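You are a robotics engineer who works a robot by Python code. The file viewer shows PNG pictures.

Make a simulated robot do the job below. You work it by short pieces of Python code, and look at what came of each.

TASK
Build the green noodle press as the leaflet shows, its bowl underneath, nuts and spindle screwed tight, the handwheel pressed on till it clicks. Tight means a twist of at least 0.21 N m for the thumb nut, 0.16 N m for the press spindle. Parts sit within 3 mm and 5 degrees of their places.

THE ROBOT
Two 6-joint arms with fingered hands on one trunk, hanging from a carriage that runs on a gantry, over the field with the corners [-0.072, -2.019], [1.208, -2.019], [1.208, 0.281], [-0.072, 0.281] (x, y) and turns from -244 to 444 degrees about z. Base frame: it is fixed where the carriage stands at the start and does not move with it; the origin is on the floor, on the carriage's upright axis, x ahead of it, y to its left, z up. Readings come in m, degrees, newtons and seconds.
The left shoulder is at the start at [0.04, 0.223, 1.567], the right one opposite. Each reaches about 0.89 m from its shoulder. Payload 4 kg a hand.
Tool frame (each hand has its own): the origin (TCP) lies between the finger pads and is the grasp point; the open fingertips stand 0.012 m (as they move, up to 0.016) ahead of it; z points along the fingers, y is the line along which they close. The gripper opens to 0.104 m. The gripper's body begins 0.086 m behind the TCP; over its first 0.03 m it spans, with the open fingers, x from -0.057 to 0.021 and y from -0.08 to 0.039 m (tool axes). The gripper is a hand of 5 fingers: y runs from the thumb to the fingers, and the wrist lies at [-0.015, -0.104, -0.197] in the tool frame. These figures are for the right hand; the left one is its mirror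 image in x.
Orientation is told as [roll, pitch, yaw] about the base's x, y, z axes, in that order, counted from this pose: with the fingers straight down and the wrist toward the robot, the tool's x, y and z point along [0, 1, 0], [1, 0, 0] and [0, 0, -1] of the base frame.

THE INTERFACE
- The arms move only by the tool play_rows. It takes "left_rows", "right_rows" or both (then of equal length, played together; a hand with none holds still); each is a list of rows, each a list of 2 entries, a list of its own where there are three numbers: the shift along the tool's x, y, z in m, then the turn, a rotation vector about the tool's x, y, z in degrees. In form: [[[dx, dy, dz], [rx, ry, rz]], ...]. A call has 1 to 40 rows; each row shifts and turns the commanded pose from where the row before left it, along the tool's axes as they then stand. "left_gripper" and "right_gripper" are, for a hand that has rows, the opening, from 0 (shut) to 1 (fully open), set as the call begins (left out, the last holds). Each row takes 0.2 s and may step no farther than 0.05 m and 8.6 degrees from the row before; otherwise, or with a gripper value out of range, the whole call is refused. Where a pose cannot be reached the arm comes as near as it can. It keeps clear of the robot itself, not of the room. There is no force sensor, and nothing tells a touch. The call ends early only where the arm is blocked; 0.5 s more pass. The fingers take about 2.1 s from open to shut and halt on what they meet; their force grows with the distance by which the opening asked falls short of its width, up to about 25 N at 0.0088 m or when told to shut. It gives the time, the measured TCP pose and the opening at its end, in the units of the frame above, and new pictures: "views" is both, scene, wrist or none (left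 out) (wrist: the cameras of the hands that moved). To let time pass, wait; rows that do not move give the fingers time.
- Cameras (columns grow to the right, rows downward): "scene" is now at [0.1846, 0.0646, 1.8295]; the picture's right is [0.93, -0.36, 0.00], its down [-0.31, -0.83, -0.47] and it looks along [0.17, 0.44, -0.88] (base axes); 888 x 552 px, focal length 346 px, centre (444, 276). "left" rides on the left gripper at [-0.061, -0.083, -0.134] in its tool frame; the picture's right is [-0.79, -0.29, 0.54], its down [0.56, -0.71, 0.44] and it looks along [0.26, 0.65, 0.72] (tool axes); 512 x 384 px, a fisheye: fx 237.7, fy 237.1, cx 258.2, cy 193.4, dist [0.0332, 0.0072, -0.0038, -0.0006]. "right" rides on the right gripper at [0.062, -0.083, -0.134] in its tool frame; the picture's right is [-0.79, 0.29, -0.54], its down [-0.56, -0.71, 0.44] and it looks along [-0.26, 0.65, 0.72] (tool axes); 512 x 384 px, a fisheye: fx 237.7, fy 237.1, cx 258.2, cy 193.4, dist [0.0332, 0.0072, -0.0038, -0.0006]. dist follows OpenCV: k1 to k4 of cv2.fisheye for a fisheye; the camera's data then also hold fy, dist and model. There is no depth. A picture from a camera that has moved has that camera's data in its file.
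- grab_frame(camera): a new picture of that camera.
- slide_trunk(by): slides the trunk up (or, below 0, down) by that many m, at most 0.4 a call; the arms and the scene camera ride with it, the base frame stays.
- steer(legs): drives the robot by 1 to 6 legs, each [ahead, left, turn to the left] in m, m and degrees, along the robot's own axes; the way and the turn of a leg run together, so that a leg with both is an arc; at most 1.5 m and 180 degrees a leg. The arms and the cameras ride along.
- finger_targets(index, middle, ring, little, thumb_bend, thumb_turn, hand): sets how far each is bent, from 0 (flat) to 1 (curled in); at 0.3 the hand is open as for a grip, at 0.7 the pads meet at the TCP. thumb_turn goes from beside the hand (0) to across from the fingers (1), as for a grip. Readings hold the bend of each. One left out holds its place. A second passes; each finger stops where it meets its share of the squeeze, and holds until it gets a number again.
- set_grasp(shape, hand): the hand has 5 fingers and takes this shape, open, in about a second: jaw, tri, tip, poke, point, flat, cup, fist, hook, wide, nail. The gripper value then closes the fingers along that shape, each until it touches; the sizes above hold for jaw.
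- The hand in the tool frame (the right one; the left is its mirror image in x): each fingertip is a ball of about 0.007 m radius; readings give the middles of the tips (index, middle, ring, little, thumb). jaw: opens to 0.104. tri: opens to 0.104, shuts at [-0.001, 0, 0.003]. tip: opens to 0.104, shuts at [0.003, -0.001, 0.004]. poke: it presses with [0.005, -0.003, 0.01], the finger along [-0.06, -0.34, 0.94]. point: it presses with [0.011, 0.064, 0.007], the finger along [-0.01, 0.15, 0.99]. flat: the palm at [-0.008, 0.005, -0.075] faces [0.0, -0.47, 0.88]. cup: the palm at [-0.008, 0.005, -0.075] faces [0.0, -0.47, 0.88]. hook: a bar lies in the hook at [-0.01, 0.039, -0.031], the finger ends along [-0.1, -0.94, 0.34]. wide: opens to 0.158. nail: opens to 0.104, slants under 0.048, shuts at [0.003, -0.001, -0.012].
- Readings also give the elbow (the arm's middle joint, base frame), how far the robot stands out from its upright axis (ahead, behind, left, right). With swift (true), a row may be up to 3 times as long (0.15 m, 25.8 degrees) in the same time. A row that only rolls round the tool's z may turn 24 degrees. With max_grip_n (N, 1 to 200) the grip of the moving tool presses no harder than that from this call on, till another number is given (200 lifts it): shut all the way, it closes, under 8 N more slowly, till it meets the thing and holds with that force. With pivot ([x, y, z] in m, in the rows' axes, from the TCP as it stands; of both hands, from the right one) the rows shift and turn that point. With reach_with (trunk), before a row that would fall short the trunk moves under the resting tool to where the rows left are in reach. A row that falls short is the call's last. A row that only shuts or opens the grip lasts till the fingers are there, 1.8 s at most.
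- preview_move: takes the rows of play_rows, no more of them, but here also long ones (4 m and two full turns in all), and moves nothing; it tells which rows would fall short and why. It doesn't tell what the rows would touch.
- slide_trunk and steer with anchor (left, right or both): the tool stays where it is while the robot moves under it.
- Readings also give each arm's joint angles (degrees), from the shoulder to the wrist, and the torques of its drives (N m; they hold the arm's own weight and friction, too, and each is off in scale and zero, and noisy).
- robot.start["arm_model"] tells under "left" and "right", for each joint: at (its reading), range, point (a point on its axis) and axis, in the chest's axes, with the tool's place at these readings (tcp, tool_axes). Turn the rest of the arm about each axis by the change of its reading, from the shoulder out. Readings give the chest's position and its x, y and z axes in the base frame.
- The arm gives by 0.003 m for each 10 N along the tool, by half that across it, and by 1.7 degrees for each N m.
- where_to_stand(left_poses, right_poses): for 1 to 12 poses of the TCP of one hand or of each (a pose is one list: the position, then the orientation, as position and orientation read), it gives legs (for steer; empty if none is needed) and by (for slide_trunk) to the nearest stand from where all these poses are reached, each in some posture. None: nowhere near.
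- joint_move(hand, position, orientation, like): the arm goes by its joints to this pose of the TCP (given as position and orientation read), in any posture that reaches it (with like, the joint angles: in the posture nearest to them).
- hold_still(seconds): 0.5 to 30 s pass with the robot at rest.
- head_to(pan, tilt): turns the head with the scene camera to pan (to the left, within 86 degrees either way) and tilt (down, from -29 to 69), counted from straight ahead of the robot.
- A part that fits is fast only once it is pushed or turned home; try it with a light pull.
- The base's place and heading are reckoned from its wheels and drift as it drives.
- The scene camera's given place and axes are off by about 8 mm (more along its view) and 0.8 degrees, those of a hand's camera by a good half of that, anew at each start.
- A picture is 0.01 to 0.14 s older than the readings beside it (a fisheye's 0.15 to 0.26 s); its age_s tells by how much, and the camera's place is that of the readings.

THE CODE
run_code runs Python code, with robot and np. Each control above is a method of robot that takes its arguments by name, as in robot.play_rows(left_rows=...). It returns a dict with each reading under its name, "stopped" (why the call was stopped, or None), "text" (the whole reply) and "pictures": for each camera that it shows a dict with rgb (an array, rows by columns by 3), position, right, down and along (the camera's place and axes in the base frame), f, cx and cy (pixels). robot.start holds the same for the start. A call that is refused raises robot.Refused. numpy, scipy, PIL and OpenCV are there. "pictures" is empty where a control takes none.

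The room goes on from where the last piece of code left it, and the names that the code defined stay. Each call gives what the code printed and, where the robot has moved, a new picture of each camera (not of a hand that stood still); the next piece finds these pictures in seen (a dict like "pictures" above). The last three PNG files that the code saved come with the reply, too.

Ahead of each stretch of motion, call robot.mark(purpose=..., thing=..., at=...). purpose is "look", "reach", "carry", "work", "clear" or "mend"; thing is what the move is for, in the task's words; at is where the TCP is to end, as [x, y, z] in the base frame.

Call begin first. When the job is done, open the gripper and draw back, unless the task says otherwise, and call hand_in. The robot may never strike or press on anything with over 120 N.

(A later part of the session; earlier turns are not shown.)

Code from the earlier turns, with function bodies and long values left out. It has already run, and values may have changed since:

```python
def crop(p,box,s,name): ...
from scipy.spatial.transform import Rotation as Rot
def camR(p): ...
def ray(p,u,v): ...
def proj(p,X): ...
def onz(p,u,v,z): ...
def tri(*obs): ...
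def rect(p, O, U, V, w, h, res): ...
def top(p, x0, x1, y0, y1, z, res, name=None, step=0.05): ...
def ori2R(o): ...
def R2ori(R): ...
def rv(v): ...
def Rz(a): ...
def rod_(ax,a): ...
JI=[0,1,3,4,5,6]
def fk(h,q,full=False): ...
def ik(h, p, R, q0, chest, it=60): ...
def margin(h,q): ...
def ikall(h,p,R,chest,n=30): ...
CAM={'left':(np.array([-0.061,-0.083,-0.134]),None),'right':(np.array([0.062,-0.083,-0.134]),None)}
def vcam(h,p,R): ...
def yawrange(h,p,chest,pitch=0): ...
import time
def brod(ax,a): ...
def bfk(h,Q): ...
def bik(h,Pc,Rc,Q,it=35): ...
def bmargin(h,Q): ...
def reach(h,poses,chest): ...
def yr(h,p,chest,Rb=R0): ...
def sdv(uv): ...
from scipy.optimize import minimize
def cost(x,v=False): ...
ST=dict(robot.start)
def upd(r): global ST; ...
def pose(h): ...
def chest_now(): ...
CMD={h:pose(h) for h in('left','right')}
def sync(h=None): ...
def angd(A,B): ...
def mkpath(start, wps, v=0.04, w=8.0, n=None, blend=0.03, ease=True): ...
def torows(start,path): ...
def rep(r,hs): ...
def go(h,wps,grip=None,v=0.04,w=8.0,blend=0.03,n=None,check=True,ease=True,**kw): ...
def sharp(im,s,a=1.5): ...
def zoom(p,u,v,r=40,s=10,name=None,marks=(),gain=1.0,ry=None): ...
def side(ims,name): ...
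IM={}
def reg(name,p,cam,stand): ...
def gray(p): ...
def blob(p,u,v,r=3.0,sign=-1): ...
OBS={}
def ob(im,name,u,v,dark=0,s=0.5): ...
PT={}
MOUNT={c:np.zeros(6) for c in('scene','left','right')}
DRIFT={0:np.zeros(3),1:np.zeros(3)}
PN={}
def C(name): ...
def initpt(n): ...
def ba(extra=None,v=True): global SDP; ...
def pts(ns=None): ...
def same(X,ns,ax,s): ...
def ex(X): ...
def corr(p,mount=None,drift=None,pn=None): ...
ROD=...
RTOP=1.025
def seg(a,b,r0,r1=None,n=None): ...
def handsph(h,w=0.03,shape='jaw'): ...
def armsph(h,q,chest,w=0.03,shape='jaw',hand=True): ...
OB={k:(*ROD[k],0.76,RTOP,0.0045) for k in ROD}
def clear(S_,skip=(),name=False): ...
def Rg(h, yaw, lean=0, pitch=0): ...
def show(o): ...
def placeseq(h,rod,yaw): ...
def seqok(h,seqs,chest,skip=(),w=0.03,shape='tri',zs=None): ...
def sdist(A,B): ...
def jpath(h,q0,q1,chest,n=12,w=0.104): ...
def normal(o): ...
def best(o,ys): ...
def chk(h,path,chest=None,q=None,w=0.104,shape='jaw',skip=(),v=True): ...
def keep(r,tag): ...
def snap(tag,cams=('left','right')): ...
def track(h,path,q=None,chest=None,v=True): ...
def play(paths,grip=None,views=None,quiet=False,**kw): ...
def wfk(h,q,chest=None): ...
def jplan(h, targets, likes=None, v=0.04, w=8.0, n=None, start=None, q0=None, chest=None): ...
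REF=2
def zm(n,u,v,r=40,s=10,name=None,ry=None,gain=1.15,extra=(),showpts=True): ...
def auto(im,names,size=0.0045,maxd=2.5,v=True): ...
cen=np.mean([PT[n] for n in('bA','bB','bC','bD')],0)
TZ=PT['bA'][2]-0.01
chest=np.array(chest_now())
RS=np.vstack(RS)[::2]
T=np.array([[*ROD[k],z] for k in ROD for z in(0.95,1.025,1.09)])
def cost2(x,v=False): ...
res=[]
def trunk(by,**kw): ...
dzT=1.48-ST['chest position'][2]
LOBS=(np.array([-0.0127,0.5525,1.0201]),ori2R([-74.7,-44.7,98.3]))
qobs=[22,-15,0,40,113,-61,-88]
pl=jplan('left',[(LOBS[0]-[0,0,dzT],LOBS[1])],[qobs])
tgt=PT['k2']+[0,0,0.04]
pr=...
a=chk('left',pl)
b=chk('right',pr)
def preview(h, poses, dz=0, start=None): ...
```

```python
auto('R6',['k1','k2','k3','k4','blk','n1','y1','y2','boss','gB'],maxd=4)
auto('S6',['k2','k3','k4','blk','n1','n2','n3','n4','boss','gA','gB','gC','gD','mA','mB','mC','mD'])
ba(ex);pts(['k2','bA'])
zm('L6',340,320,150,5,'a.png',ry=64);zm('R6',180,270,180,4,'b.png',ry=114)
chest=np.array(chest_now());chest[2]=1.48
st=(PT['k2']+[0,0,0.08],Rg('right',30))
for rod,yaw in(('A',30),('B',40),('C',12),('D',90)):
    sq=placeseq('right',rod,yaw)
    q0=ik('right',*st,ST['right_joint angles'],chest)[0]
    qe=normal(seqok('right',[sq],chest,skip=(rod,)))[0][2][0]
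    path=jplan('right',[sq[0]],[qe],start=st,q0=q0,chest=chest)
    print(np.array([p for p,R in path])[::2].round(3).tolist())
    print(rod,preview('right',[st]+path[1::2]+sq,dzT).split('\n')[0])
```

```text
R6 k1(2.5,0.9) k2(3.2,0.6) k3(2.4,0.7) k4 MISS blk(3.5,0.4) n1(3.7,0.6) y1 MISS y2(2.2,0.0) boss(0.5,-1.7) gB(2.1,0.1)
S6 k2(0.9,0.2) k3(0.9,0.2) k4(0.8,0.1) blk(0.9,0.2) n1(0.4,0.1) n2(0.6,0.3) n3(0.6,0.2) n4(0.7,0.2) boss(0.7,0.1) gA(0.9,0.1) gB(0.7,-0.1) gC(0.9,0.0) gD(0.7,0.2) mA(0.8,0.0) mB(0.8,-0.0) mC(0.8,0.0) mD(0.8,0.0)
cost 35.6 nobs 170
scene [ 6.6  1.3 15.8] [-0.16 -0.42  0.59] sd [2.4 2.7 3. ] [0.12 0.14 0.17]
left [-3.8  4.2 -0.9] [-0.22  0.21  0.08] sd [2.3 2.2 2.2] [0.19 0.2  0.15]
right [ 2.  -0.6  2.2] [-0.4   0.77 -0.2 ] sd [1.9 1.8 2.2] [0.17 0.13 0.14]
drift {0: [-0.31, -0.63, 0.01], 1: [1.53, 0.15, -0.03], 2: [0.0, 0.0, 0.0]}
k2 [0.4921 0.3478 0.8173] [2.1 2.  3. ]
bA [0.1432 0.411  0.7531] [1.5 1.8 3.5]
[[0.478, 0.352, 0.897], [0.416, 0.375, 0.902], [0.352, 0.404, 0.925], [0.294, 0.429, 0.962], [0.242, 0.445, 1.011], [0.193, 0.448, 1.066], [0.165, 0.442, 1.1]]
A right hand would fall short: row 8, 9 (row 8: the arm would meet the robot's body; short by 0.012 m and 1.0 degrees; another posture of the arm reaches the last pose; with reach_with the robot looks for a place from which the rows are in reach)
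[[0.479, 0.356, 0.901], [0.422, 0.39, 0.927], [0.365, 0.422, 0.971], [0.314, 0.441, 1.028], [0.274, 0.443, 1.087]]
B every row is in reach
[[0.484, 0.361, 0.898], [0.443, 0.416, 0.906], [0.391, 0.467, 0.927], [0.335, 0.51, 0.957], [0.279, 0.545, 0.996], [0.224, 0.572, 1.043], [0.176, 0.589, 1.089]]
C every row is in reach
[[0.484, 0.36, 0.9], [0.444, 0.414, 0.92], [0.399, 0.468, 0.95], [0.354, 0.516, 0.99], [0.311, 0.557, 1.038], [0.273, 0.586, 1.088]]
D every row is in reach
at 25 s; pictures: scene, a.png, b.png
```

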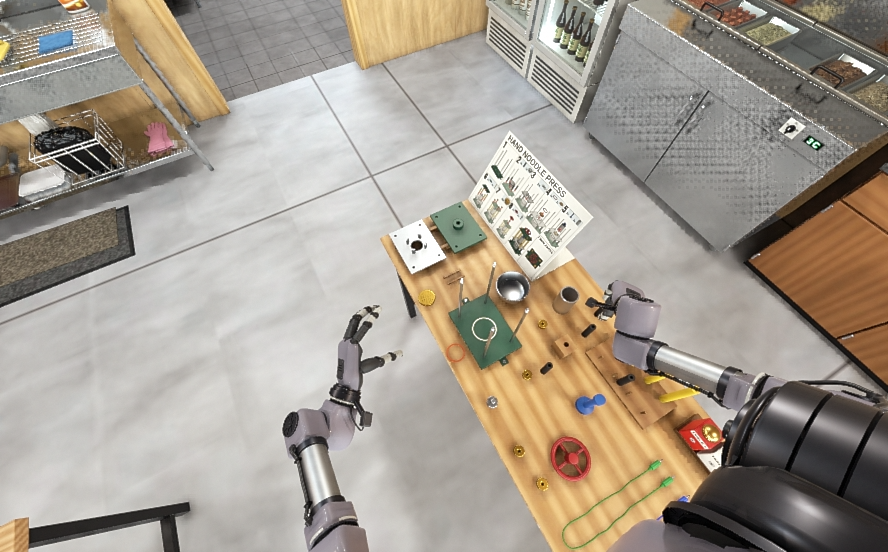

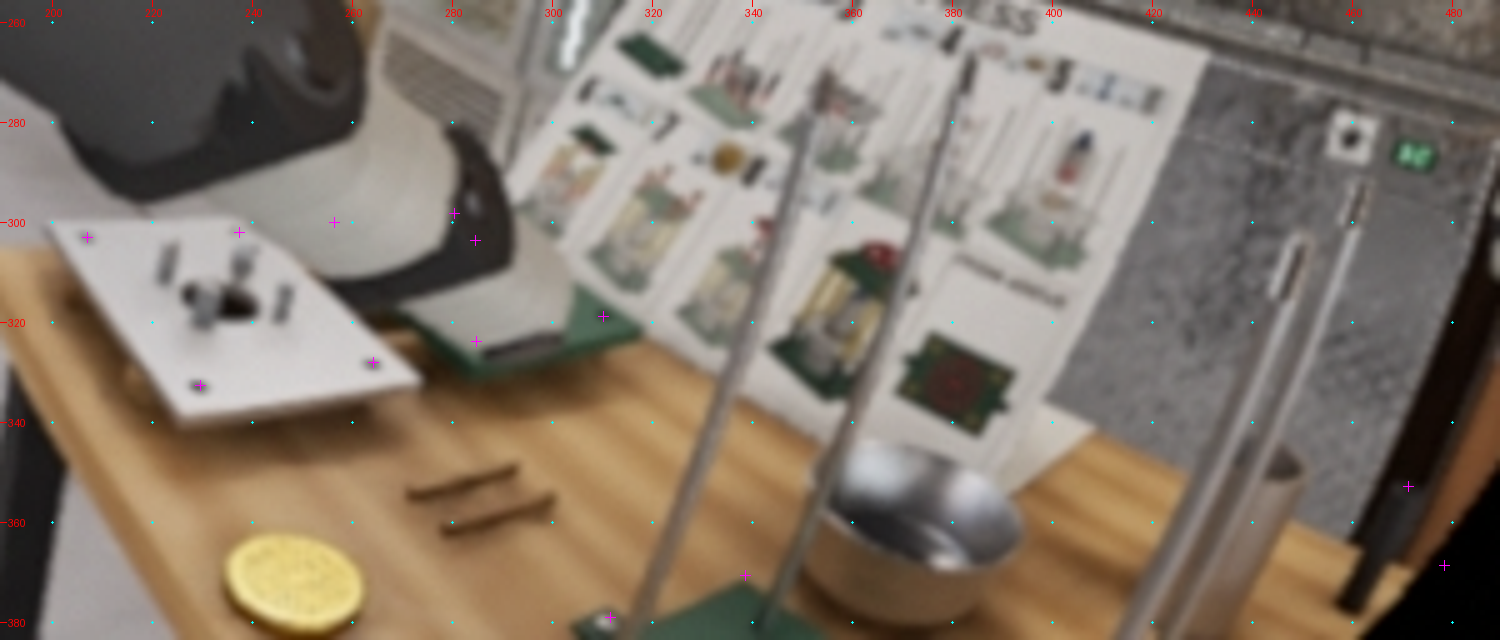

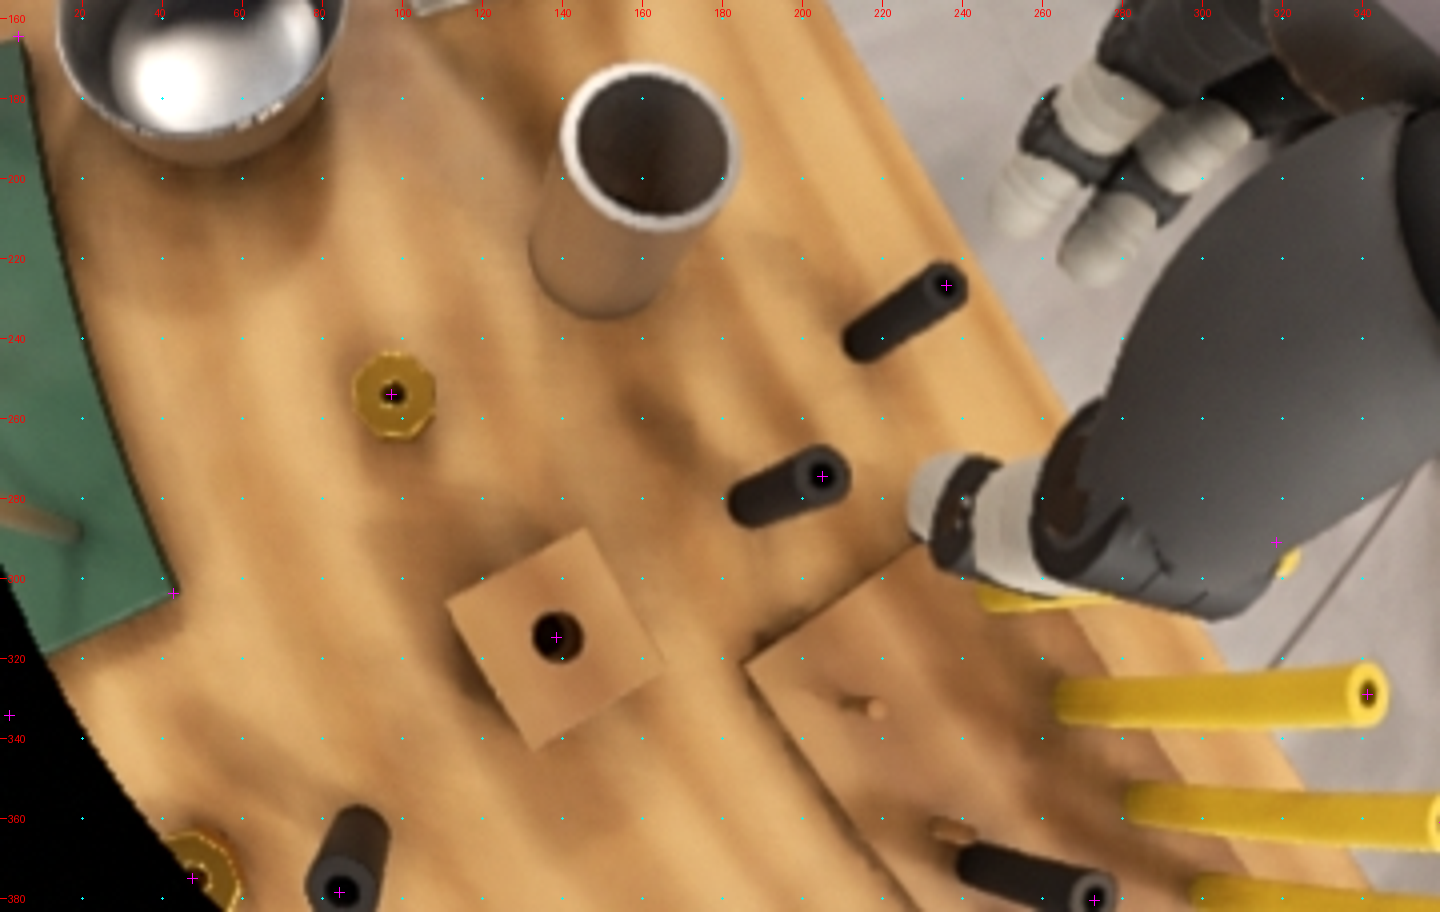

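```python
OBS.pop(('R6','boss'),None);OBS.pop(('R6','gB'),None)
auto('R6',['k4']);ob('R6','bB',44.2,303.5)
for n,u,v,d in [('mA',229.3,332.6,2.5),('mB',264,328.2,2.5),('mC',207,303,2),('bD',338.5,371.3,0)]: ob('L6',n,u,v,d)
ba(ex,v=False)
trunk(dzT)
tgt=PT['k2']+[0,0,0.022]
go('right',[(tgt,Rg('right',35))],v=0.025)
snap('7',('left','right'));print(ST['right_fingertips'])
auto('R7',['k1','k2','blk','n1','k3'],maxd=4)
def tipmarks(n,h):
    p,R=IM[n][h+'_pose'];return [proj(C(n),p+R@t) for t in IM[n][h+'_tips']]
def circ(c,r,n=40,R=np.eye(3)):
    a=np.linspace(0,2*np.pi,n);return np.asarray(c)+np.c_[r*np.cos(a),r*np.sin(a),0*a]@R.T
def ball(c,X,r):
    d=X-c['position'];d/=np.linalg.norm(d);u=np.cross(d,[0.3,0.2,1]);u/=np.linalg.norm(u);return proj(c,circ(X,r,R=np.c_[u,np.cross(d,u),d]))
def tipballs(n,h,idx=(0,1,4)):
    p,R=IM[n][h+'_pose'];return [ball(C(n),p+R@IM[n][h+'_tips'][i],0.007) for i in idx]
zm('R7',240,250,70,9,'a.png',extra=tipballs('R7','right'))
```

```text
R6 k4(0.8,-0.4)
trunk [-0.0637, 0.0312, 1.4807] -0.08620000000000005
left [-0.0599  0.5358  0.9851] [-67.5, -39.9, 92.3] err mm [-1.2 -1.   2.1] deg 0.00 w 0.1037 q [17.4, -11.4, 0.0, 48.0, 104.9, -59.7, -78.5]
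right [0.4706 0.3604 0.8805] [0.2, -0.1, 32.1] err mm [0.6 0.3 0.1] deg 0.00 w 0.0434 q [-39.5, 39.5, 0.0, 89.8, -9.7, -48.8, 104.5]
right [0.4956 0.3456 0.8367] [0.1, 0.0, 34.8] err mm [ 2.8 -2.5 -1.3] deg 0.22 w 0.0434 q [-35.3, 35.9, 0.0, 76.0, -14.2, -36.5, 102.7]
[[0.0077, 0.0288, 0.0044], [-0.0103, 0.0293, 0.0046], [-0.0249, -0.0069, -0.0559], [-0.0419, -0.0098, -0.0619], [0.0001, -0.0289, 0.0027]]
R7 k1 MISS k2(0.7,-0.4) blk(-1.4,-0.3) n1(-0.2,-1.2)
at 27 s; pictures: scene, right, left, a.png
```

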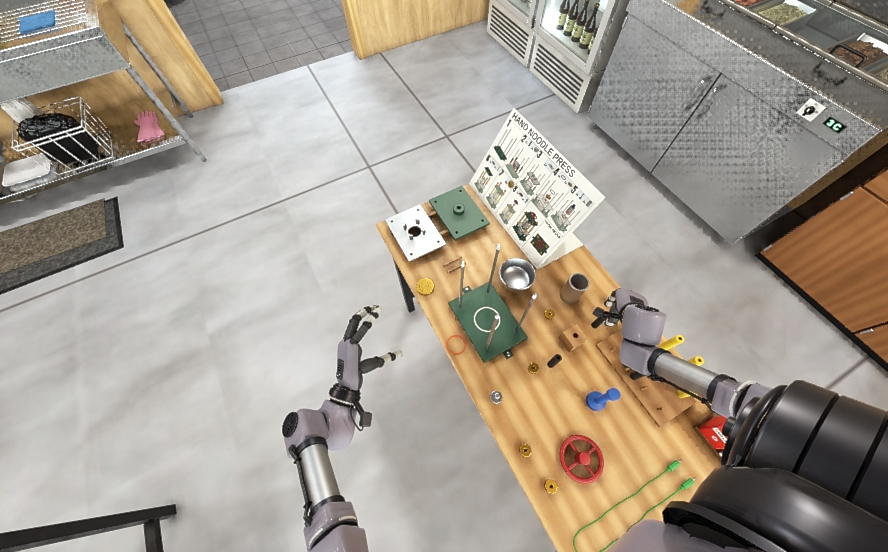

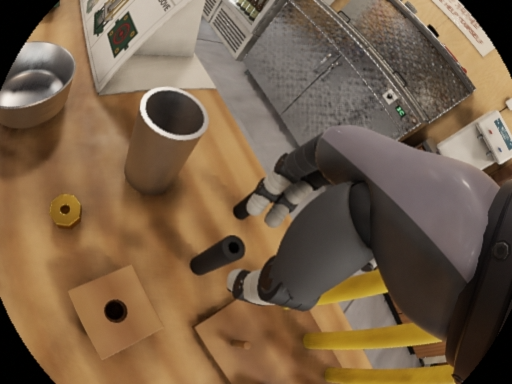

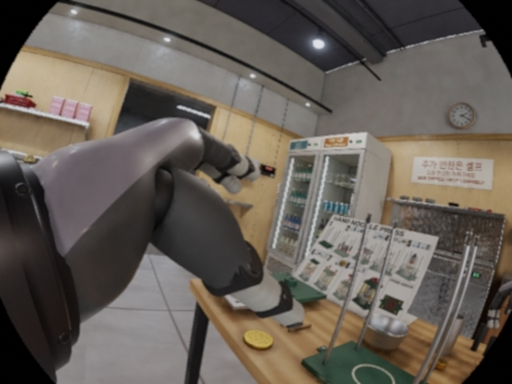

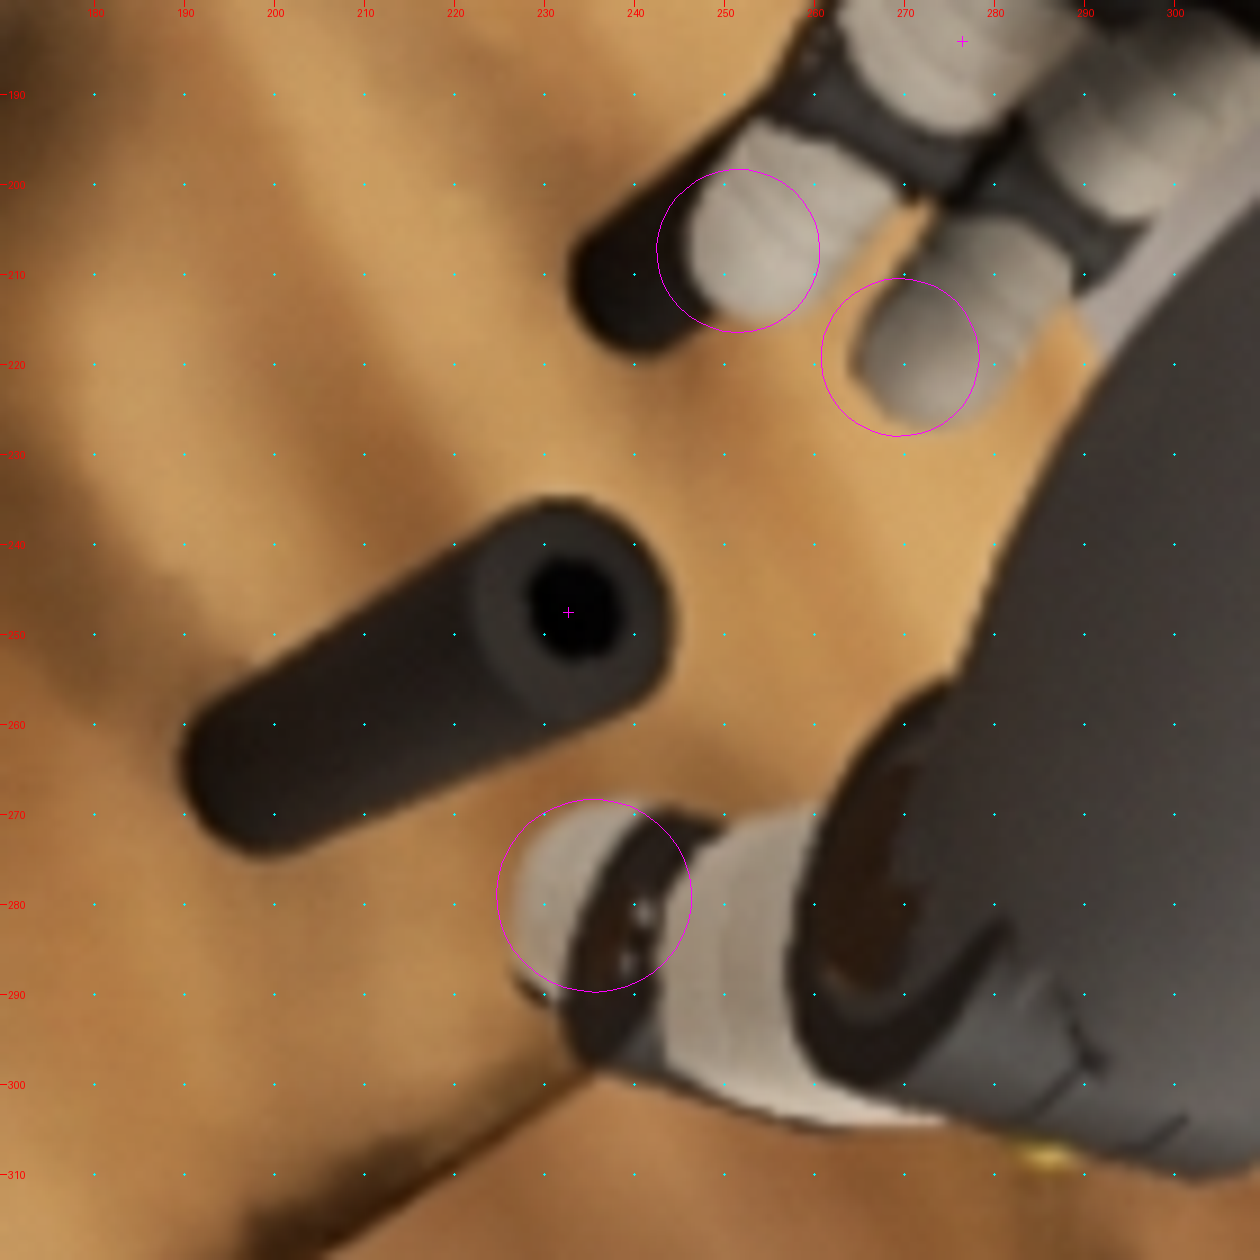

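```python
for h in('left','right'):
    cs=[];rs_=[]
    for n,p in IM.items():
        if p['cam']==h and h+'_pose' in p:
            a,R=p[h+'_pose'];cs.append(R.T@(p['position']-a));rs_.append(R.T@camR(p));print(n,(cs[-1]*1e3).round(1),np.degrees(Rot.from_matrix(CAM[h][1].T@rs_[-1]).as_rotvec()).round(2),(PN.get(n,np.zeros(6))*[1e3,1e3,1e3,57.3,57.3,57.3]).round(2))
print(IM['L7']['position']-IM['L6']['position'],IM['L7']['along']-IM['L6']['along'],IM['L7']['right']-IM['L6']['right'])
print(IM['S6']['position']-IM['S5']['position'],IM['S6']['along']-IM['S5']['along'])
```

```text
L4 [ -62.5  -84.  -133.6] [ 0.09 -0.07  0.05] [-0.12 -0.07 -0.09  0.02 -0.01  0.02]
L5 [ -60.8  -84.3 -134.3] [ 0.04 -0.03  0.25] [0. 0. 0. 0. 0. 0.]
L6 [ -63.5  -85.1 -134.7] [0.08 0.03 0.06] [ 0.    0.02  0.04  0.   -0.01 -0.01]
L7 [ -61.9  -82.8 -134.4] [-0.    0.07  0.09] [0. 0. 0. 0. 0. 0.]
R4 [  62.5  -82.3 -135.1] [-0.1  -0.24 -0.03] [ 0.01  0.05  0.   -0.01  0.   -0.01]
R5 [  62.6  -81.8 -135. ] [-0.14 -0.31 -0.03] [ 0.35  0.35  0.17 -0.09  0.13  0.01]
R6 [  59.9  -81.3 -132.5] [-0.13 -0.3  -0.06] [-0.35 -0.11 -0.25  0.03 -0.11 -0.  ]
R7 [  61.2  -83.2 -134.4] [-0.09 -0.29 -0.03] [0. 0. 0. 0. 0. 0.]
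[-0.0018  0.0013 -0.0878] [ 0.0009 -0.0005 -0.0012] [-0.0003 -0.0008 -0.0004]
[0.0002 0.0001 0.0001] [ 0.0005 -0.0002  0.0001]
at 27 s; pictures: none, as the robot has not moved
```

```python
def meanR(Rs): return Rot.from_matrix(np.array(Rs)).mean().as_matrix()
for h in('left','right'):
    CAM[h]=(np.array([-0.062 if h=='left' else 0.062,-0.083,-0.134]),meanR([p[h+'_pose'][1].T@camR(p) for p in IM.values() if p['cam']==h and h+'_pose' in p]))
def fuse(p):
    h=p['cam']
    if h=='scene' or p.get('fused') or h+'_pose' not in p: return
    a,R=p[h+'_pose'];pos=(p['position']+a+R@CAM[h][0])/2;M=meanR([camR(p),R@CAM[h][1]]);p.pop('R_',None)
    p.update(position=pos,right=M[:,0],down=M[:,1],along=M[:,2],fused=True)
for p in IM.values(): fuse(p)
def keep(r,tag):
    out={}
    for c,p in r['pictures'].items():
        n=c[0].upper()+tag;q=reg(n,p,c,REF)
        for h in('left','right'): q[h+'_pose']=pose(h);q[h+'_tips']=np.array(ST[h+'_fingertips']);q[h+'_cmd']=CMD[h]
        fuse(q);out[c]=n
    return out
def toolcam(h,mount=None):
    q=vcam(h,np.zeros(3),np.eye(3));q['cam']=h;return corr(q,mount,np.zeros(3))
def toolpose(n):
    # tool pose that belongs to the fitted camera pose of picture n
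    c=C(n);t=toolcam(c['cam']);R=camR(c)@camR(t).T;return c['position']-R@t['position'],R
def tipballs(n,h,idx=(0,1,4)):
    p,R=toolpose(n) if IM[n]['cam']==h else IM[n][h+'_pose'];return [ball(C(n),p+R@IM[n][h+'_tips'][i],0.007) for i in idx]
PNS=np.array([0.0005]*3+[0.0008]*3);PNSS=np.array([0.0007]*3+[0.0015]*3)
TOBS=[('right',IM['R7']['right_tips'][0],254.6,206.6,1.2),('right',IM['R7']['right_tips'][1],272.8,218.5,1.2),('right',IM['R7']['right_tips'][4],237.3,279.3,1.5)]
FREEZE=set()
def ba(extra=ex,v=True):
    names=sorted({n for _,n in OBS});ims=sorted({i for i,_ in OBS});sts=[s for s in DRIFT if s!=REF];cams=list(MOUNT)
    for n in names:
        if n not in PT: initpt(n)
    x0=np.r_[np.concatenate([MOUNT[c] for c in cams]),np.ravel([DRIFT[s] for s in sts]),np.ravel([PN.get(i,np.zeros(6)) for i in ims]),np.ravel([PT[n] for n in names])]
    o1=18;o2=o1+3*len(sts);o3=o2+6*len(ims);ni={n:k for k,n in enumerate(names)}
    by={i:np.array([(ni[n],)+OBS[(j,n)] for (j,n) in OBS if j==i]) for i in ims}
    X0=x0[o3:].copy();pns=np.ravel([PNSS if IM[i]['cam']=='scene' else PNS for i in ims])
    def f(x):
        X=x[o3:].reshape(-1,3);r=[]
        for k,i in enumerate(ims):
            p=IM[i];ci=cams.index(p['cam']);d=np.zeros(3) if p['stand']==REF else x[o1+3*sts.index(p['stand']):][:3]
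            q=corr(p,x[6*ci:6*ci+6],d,x[o2+6*k:o2+6*k+6]);b=by[i]
            e=((proj(q,X[b[:,0].astype(int)])-b[:,1:3])/b[:,3:4]).ravel();r.append(e/(1+(e/3)**2)**0.25)
        tc={h:toolcam(h,x[6*cams.index(h):][:6]) for h in('left','right')}
        for h,Xt,u,v_,s in TOBS: r.append((proj(tc[h],Xt)-[u,v_])/s)
        r.append(x[:18]/np.r_[0.008,0.008,0.012,[0.014]*3,[0.004]*3,[0.008]*3,[0.004]*3,[0.008]*3])
        r.append(x[o1:o2]/np.tile([0.008,0.008,0.012],len(sts)));r.append(x[o2:o3]/pns);r.append((x[o3:]-X0)/0.1)
        if extra: r.append(np.array(extra({n:X[k] for n,k in ni.items()})))
        return np.concatenate(r)
    x=x0.copy()
    # sparsity-aware Gauss-Newton
    r0=f(x);J=None
    for it in range(4):
        if it in(0,2) or J is None:
            J=np.zeros((len(r0),len(x)))
            for j in range(o2):
                d=x.copy();d[j]+=1e-6;J[:,j]=(f(d)-r0)/1e-6
            rowim=np.concatenate([[k]*(2*len(by[i])) for k,i in enumerate(ims)]);rowpt=np.concatenate([np.repeat(by[i][:,0].astype(int),2) for i in ims]);m=len(rowim);ar=np.arange(m);b2=m+2*len(TOBS)
            for j in range(6):
                d=x.copy();d[o2+j:o3:6]+=1e-6;J[ar,o2+6*rowim+j]=((f(d)-r0)/1e-6)[:m]
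            for j in range(3):
                d=x.copy();d[o3+j::3]+=1e-6;J[ar,o3+3*rowpt+j]=((f(d)-r0)/1e-6)[:m]
            J[b2+np.arange(o2,o3),np.arange(o2,o3)]=1/pns;J[b2+np.arange(o3,len(x)),np.arange(o3,len(x))]=10
            if extra:
                g=lambda y:np.array(extra({n:y[3*k:3*k+3] for n,k in ni.items()}));g0=g(x[o3:])
                for j in range(len(x)-o3):
                    d=x[o3:].copy();d[j]+=1e-6;J[b2+len(x):,o3+j]=(g(d)-g0)/1e-6
            Hi=np.linalg.inv(J.T@J)
        x=x-Hi@(J.T@r0);r0=f(x)
    for k,c in enumerate(cams): MOUNT[c]=x[6*k:6*k+6]
    for k,c in enumerate(sts): DRIFT[c]=x[o1+3*k:o1+3*k+3]
    DRIFT[REF]=np.zeros(3)
    for k,c in enumerate(ims): PN[c]=x[o2+6*k:o2+6*k+6]
    for n,k in ni.items(): PT[n]=x[o3+3*k:o3+3*k+3]
    sd=np.sqrt(np.diag(Hi))
    global SDP;SDP={n:sd[o3+3*k:o3+3*k+3] for n,k in ni.items()}
    if v:
        print('cost',round(r0@r0/2,1),'nobs',len(OBS))
        for k,c in enumerate(cams): print(c,(MOUNT[c][:3]*1e3).round(1),np.degrees(MOUNT[c][3:]).round(2),'sd',(sd[6*k:6*k+3]*1e3).round(1),np.degrees(sd[6*k+3:6*k+6]).round(2))
        print('drift',{k:(d*[1e3,1e3,57.3]).round(2).tolist() for k,d in DRIFT.items()})
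    for (i,n),(u,vv,s_) in OBS.items():
        e=proj(C(i),PT[n])-[u,vv]
        if np.linalg.norm(e)>max(1.0,2.5*s_): print(' big',i,n,e.round(1))
ob('R7','blk',115.7,311,14)
t=time.time();ba();print(time.time()-t);pts(['k2','bA','blk'])
p,R=toolpose('R7');print('k2 in tool',R.T@(PT['k2']-p),p,CMD['right'][0])
c=C('R7')
zm('R7',240,250,70,9,'a.png',extra=tipballs('R7','right')+[proj(c,circ(PT['k2'],0.0095)),proj(c,circ(PT['k2'],0.0045)),proj(c,circ(PT['k2']-[0,0,0.074],0.0095))],showpts=False)
```

```text
cost 38.1 nobs 177
scene [ 6.1  2.7 17. ] [-0.13 -0.45  0.52] sd [2.4 2.2 1.6] [0.12 0.12 0.09]
left [-2.9  5.4 -0.9] [-0.22  0.14  0.06] sd [1.4 1.5 1.3] [0.14 0.16 0.09]
right [1.1 0.3 3. ] [-0.32  0.7  -0.19] sd [0.6 0.6 1.1] [0.1  0.1  0.08]
drift {0: [-0.9, -0.23, -0.02], 1: [1.13, 0.42, -0.06], 2: [0.0, 0.0, 0.0]}
 big R6 k3 [ 0.1 -1. ]
0.18178319931030273
k2 [0.4911 0.3483 0.8162] [1.1 0.6 1.5]
bA [0.1425 0.4113 0.751 ] [1.  1.1 1.7]
blk [0.3974 0.3459 0.7904] [0.9 0.6 1.7]
k2 in tool [ 0.0051 -0.0018  0.0204] [0.4956 0.3451 0.8366] [0.4928 0.3481 0.838 ]
at 27 s; pictures: a.png
```

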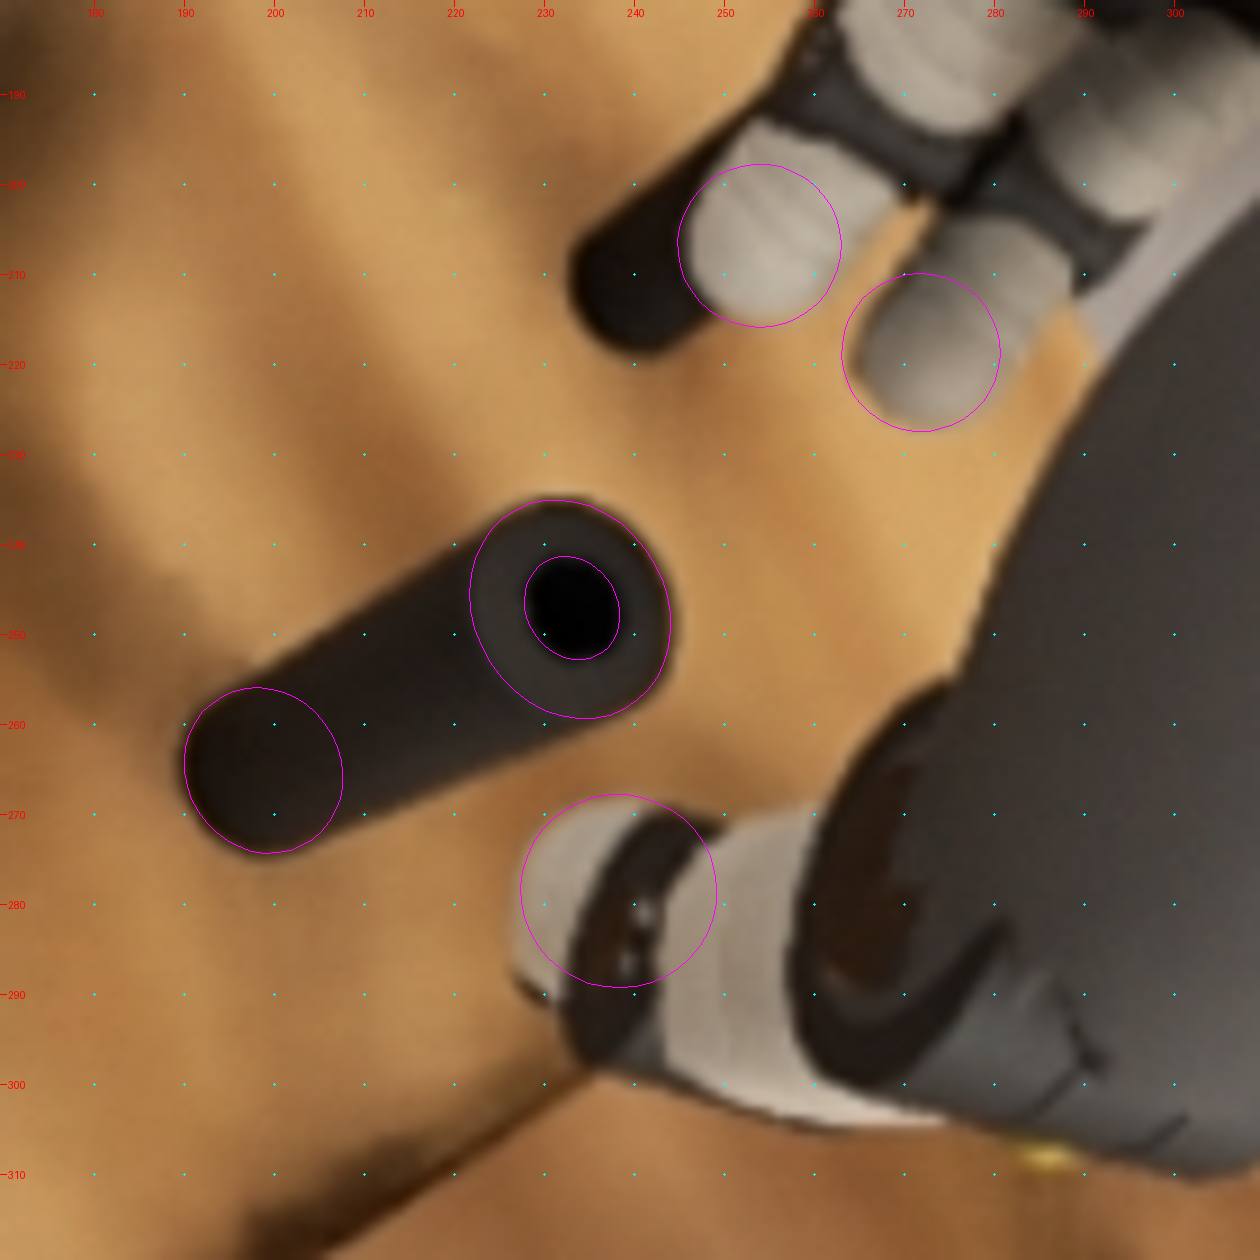

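```python
def adopt(h,n=None):
    # take the fitted pose as the commanded one
    CMD[h]=toolpose(n) if n else pose(h)
def grip(h,g,n=1,**kw):
    r=play({h:[CMD[h]]*n},{h:g},quiet=True,**kw);print('w',ST[h+'_grip_width'],'tips',ST[h+'_fingertips'],'bend',ST[h+'_bend'],'t',ST['time']);return r
adopt('right','R7')
Rk=Rg('right',35);GOFF=np.array([-0.0015,0.001,-0.009])
g=PT['k2']-Rk@GOFF
go('right',[(g+[0,0,0.018],Rk),(g,Rk)],v=0.012,blend=0.005)
grip('right',0.0,max_grip_n=8)
snap('8',('right',))
p,R=toolpose('R8');c=C('R8')
zm('R8',240,250,70,9,'a.png',extra=tipballs('R8','right')+[proj(c,circ(PT['k2'],0.01)),proj(c,circ(PT['k2'],0.0045)),proj(c,circ(PT['k2']-[0,0,0.075],0.01))],showpts=False)
```

```text
right [0.4875 0.3514 0.8072] [-0.3, 0.2, 35.1] err mm [-1.9  2.4  0. ] deg 0.37 w 0.0434 q [-29.0, 31.4, 0.0, 67.8, -17.7, -33.2, 100.2]
w 0.0122 tips [[0.0054, 0.0078, 0.0046], [-0.0096, 0.0134, 0.0042], [-0.0249, -0.0069, -0.0559], [-0.0419, -0.0098, -0.0619], [0.0007, -0.0188, 0.0027]] bend [0.69, 0.66, 0.95, 0.96, 0.62, 1.0] t 30.5
at 31 s; pictures: scene, right, a.png
```

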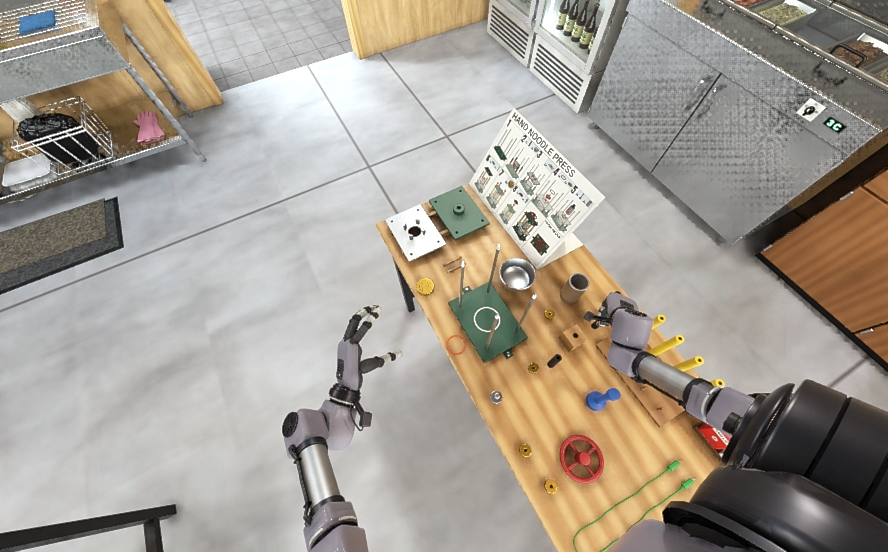

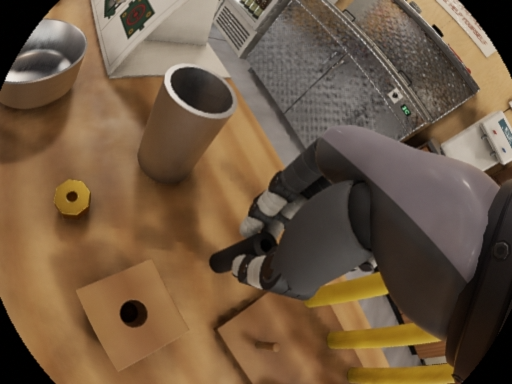

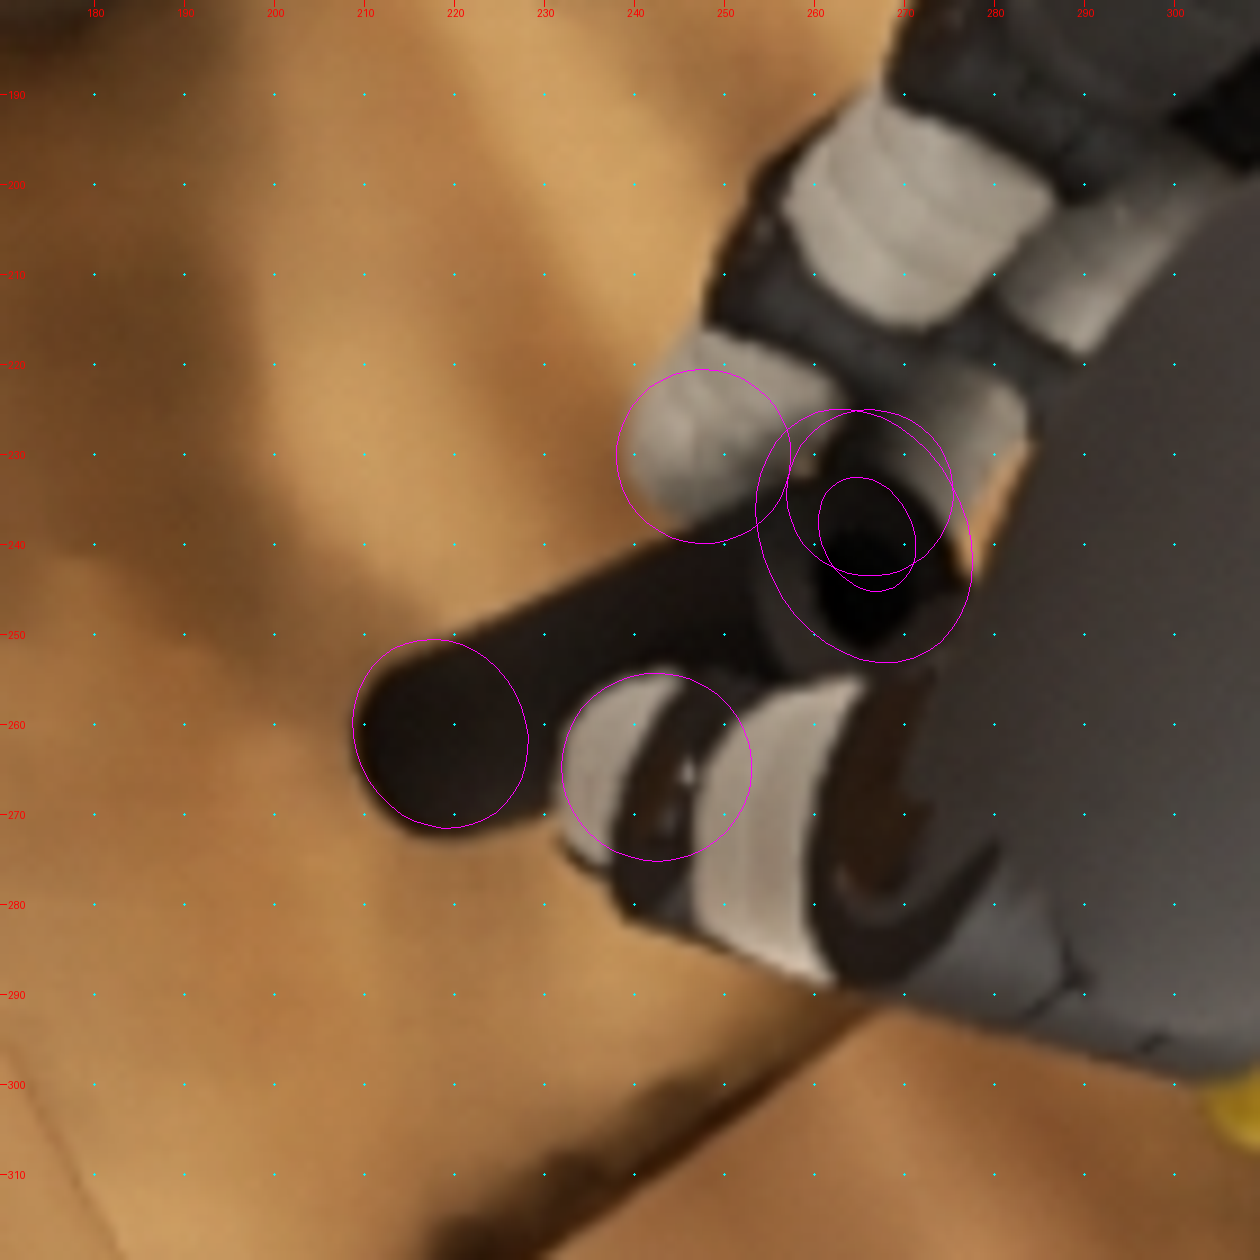

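```python
HELD={'left':None,'right':None}
def chk(h,path,chest=None,q=None,w=0.104,shape='jaw',skip=(),v=True,pre=False):
    chest=np.array(chest_now() if chest is None else chest);Q,E=track(h,path,q=q,chest=chest,v=False)
    cl=[clear(armsph(h,a,chest,w,shape),skip,name=True) for a in Q];i=int(np.argmin([c[0] for c in cl]))
    q0=np.array(ST[h+'_joint angles'] if q is None else q)
    st=np.abs(np.diff(np.vstack([q0,Q]),axis=0)).max();hc=(9,'');s=''
    if HELD[h] is not None:
        H=HELD[h];hl=[clear(np.c_[H[:,:3]@R.T+p,H[:,3]],tuple(skip)+('table',),name=True) for p,R in path];j=int(np.argmin([c[0] for c in hl]));hc=hl[j];s='held %.3f %s row %d'%(hc[0],hc[1],j)
    ok=E.max()<0.002
    if pre:
        t=preview(h,path[::int(np.ceil(len(path)/39))]+[path[-1]]).split('\n')[0];ok=ok and 'every row' in t;s+=' | '+t
    if v: print('chk',h,'n',len(path),'err %.4f'%E.max(),'margin %.0f'%bmargin(h,Q).min(),'step %.0f'%st,'clear %.3f %s row %d'%(cl[i][0],cl[i][1],i),'end',Q[-1].round(),s)
    return dict(ok=ok,cl=min(cl[i][0],hc[0]),Q=Q,step=st,margin=bmargin(h,Q).min())
def setrods():
    global cen,TZ
    cen=np.mean([PT[n] for n in('bA','bB','bC','bD')],0);TZ=cen[2]-0.01;e=PT['bC']+PT['bD']-PT['bA']-PT['bB'];a=np.arctan2(-e[0],e[1])
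    for k,(i,j) in dict(A=(-1,-1),B=(1,-1),C=(-1,1),D=(1,1)).items():
        ROD[k]=PT['t'+k][:2] if 't'+k in PT else cen[:2]+(Rz(np.degrees(a))@[0.05*i,0.075*j,0])[:2];OB[k]=(*ROD[k],0.75,RTOP,0.0045)
    OB['table']=(0.36,0.3,0,TZ,1.0)
print('rod tips',tri((C('R5'),197.3,365.7),(C('S2'),433,363.5),(C('S0'),384.2,303.5),(C('L6'),449.3,303)),tri((C('R5'),274.7,364.2),(C('S2'),473.4,348.7),(C('S4'),282,533.5),(C('L6'),461.7,291.5)))
RTOP=1.02;setrods();print(ROD,TZ)
del OB['k2'];HELD['right']=seg((0,0,-0.009),(0,0,0.058),0.011)
def carry(h,target,lift=0.05,vias=(),like=None,v=0.04,w=8.0):
    p,R=CMD[h];up=(p+[0,0,lift],R)
    rest=jplan(h,list(vias)+[target],([None]*len(vias)+[like]),v=0.01,w=2,start=up)
    return mkpath(CMD[h],[up]+rest,v,w,blend=min(0.02,lift/2))
tg=(np.array([*ROD['B'],RTOP+0.066+0.012]),Rg('right',40))
path=carry('right',tg,0.06,[(np.array([0.315,0.44,1.085]),Rg('right',38))])
c=chk('right',path,w=0.02,shape='tri',pre=True);print(np.array([p for p,R in path]).round(3).tolist())
assert c['ok'] and c['cl']>0.008
robot.mark(purpose='carry',thing='black spacer',at=[*ROD['B'],0.82])
play({'right':path});snap('9');print(ST['right_fingertips'])
side([zm('R9',235,255,55,7,showpts=False),zm('L9',470,215,42,7,ry=55,showpts=False,gain=1.5)],'a.png')
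```

```text
rod tips (array([0.1673, 0.442 , 1.019 ]), [0.0009, 0.0007, 0.0004, 0.0004]) (array([0.2679, 0.4419, 1.0185]), [0.0004, 0.001, 0.0011, 0.0002])
{'A': array([0.1675, 0.4412]), 'B': array([0.2675, 0.4413]), 'C': array([0.1673, 0.5912]), 'D': array([0.2673, 0.5913])} 0.7410165071265126
chk right n 12 err 0.0001 margin 11 step 13 clear 0.037 y1 row 0 end [ -17.   21.    0.  133.  -15. -102.   67.] held 0.009 B row 11 | every row is in reach
[[0.489, 0.349, 0.823], [0.489, 0.35, 0.854], [0.47, 0.365, 0.883], [0.443, 0.384, 0.904], [0.417, 0.4, 0.928], [0.391, 0.412, 0.955], [0.367, 0.422, 0.984], [0.345, 0.428, 1.016], [0.326, 0.433, 1.05], [0.311, 0.44, 1.085], [0.283, 0.441, 1.097], [0.267, 0.441, 1.098]]
right [0.2653 0.445  1.0985] [-0.4, 0.2, 40.0] err mm [-2.2  3.7  0.5] deg 0.45 w 0.009 q [-15.3, 20.5, 0.0, 132.1, -15.3, -102.9, 66.0]
[[0.0054, 0.0078, 0.0046], [-0.0104, 0.0124, 0.004], [-0.0267, -0.004, -0.0659], [-0.0432, -0.0071, -0.0714], [0.0005, -0.0159, 0.0038]]
at 34 s; pictures: scene, right, a.png
```

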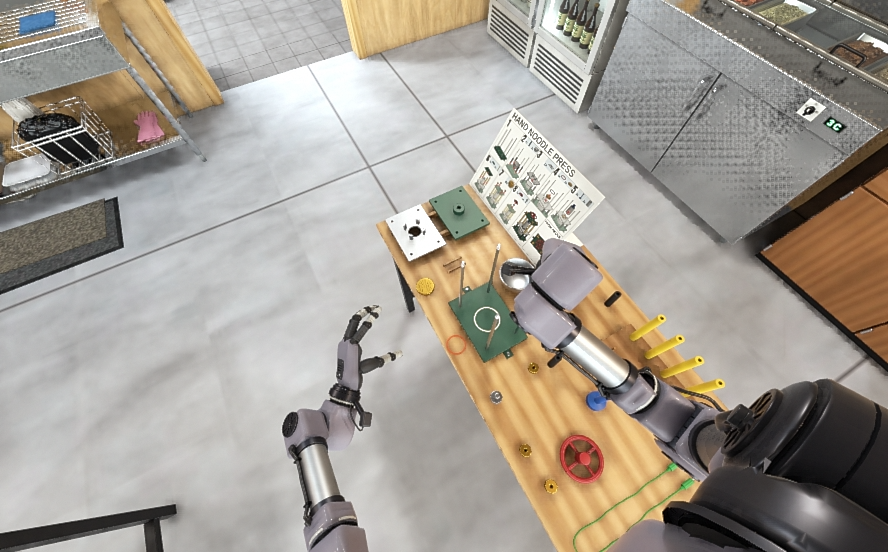

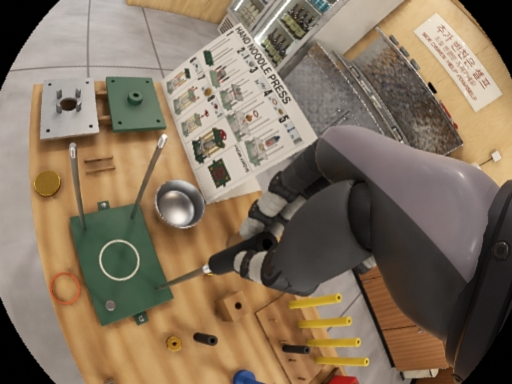

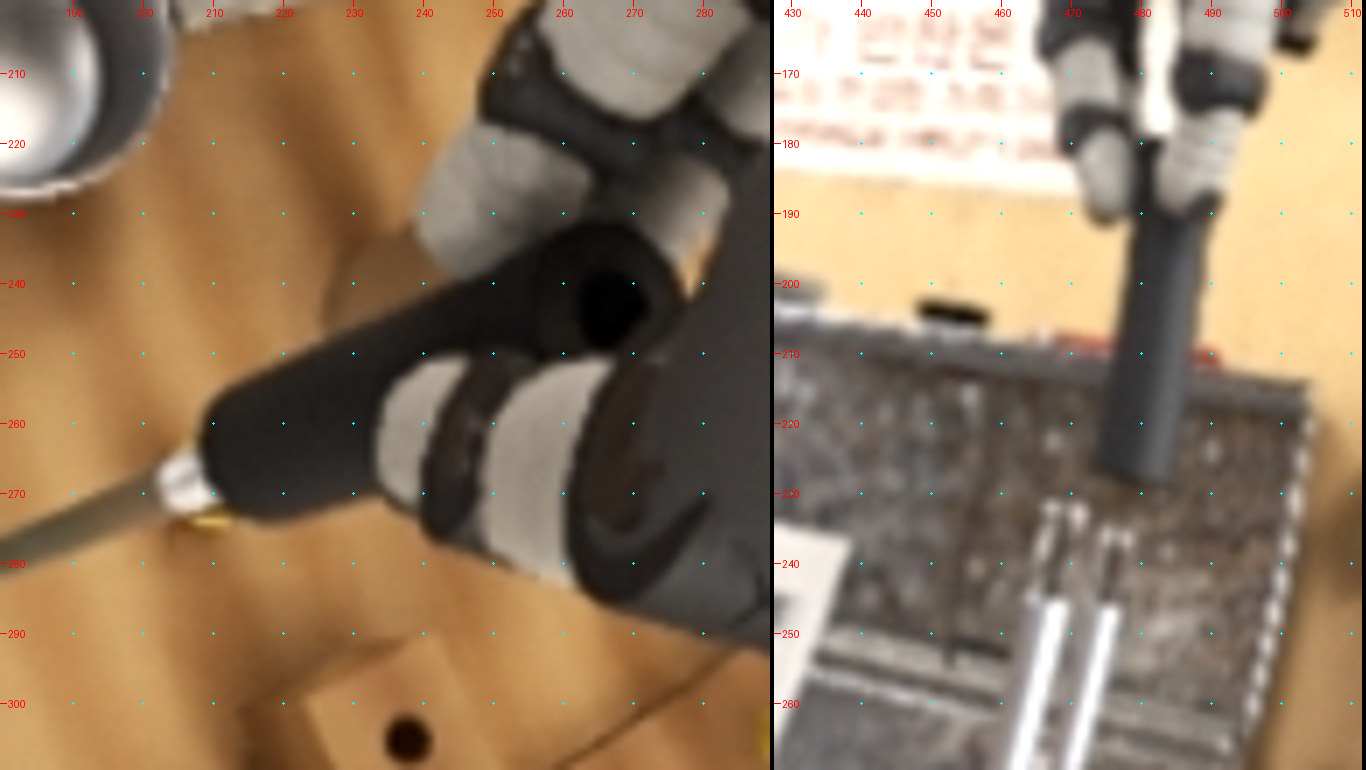

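```python
auto('R9',['k3','k4','blk','y1','y2','y3','y4','n2','boss','gA','gB','gC','gD','mA','mB','mC','mD'],maxd=3)
for n,u,v in [('tA',197.3,365.7),('tB',274.7,364.2)]: ob('R5',n,u,v,0,0.7)
for n,u,v in [('tA',449.3,303),('tB',461.7,291.7),('tD',383.7,266)]: ob('L6',n,u,v,0,0.7)
for n,u,v in [('tA',469.4,231.7),('tB',476.6,235.7)]: ob('L9',n,u,v,0,0.5)
ba(v=False)
def cylm(c,a,b,r):
    # outline of a cylinder from a to b
    a=np.asarray(a,float);b=np.asarray(b,float);d=(b-a)/np.linalg.norm(b-a);u=np.cross(d,c['position']-a);u/=np.linalg.norm(u);M=np.c_[u,np.cross(d,u),d];s=np.linspace(0,1,20)[:,None]
    return [proj(c,circ(a,r,R=M)),proj(c,circ(b,r,R=M)),proj(c,a+(b-a)*s+r*u),proj(c,a+(b-a)*s-r*u)]
zm('R9',120,230,90,7,'a.png',ry=100)
zm('L9',400,300,112,6.5,'b.png',ry=84,gain=1.3)
```

```text
R9 k3(-1.5,0.9) k4(-1.5,0.7) blk(-1.2,0.8) y1(-1.3,0.7) y2(-1.3,1.3) y3(-1.2,0.7) y4(-1.1,0.8) n2(-1.3,0.8) boss(-0.4,-0.5) gA(-0.5,-0.3) gB(-0.6,-0.1) gC(-0.3,-0.3) gD(-0.2,-0.1) mA(-0.6,-0.5) mB(-0.5,-0.2) mC(-0.2,-0.7) mD(-0.2,-0.3)
at 34 s; pictures: a.png, b.png
```

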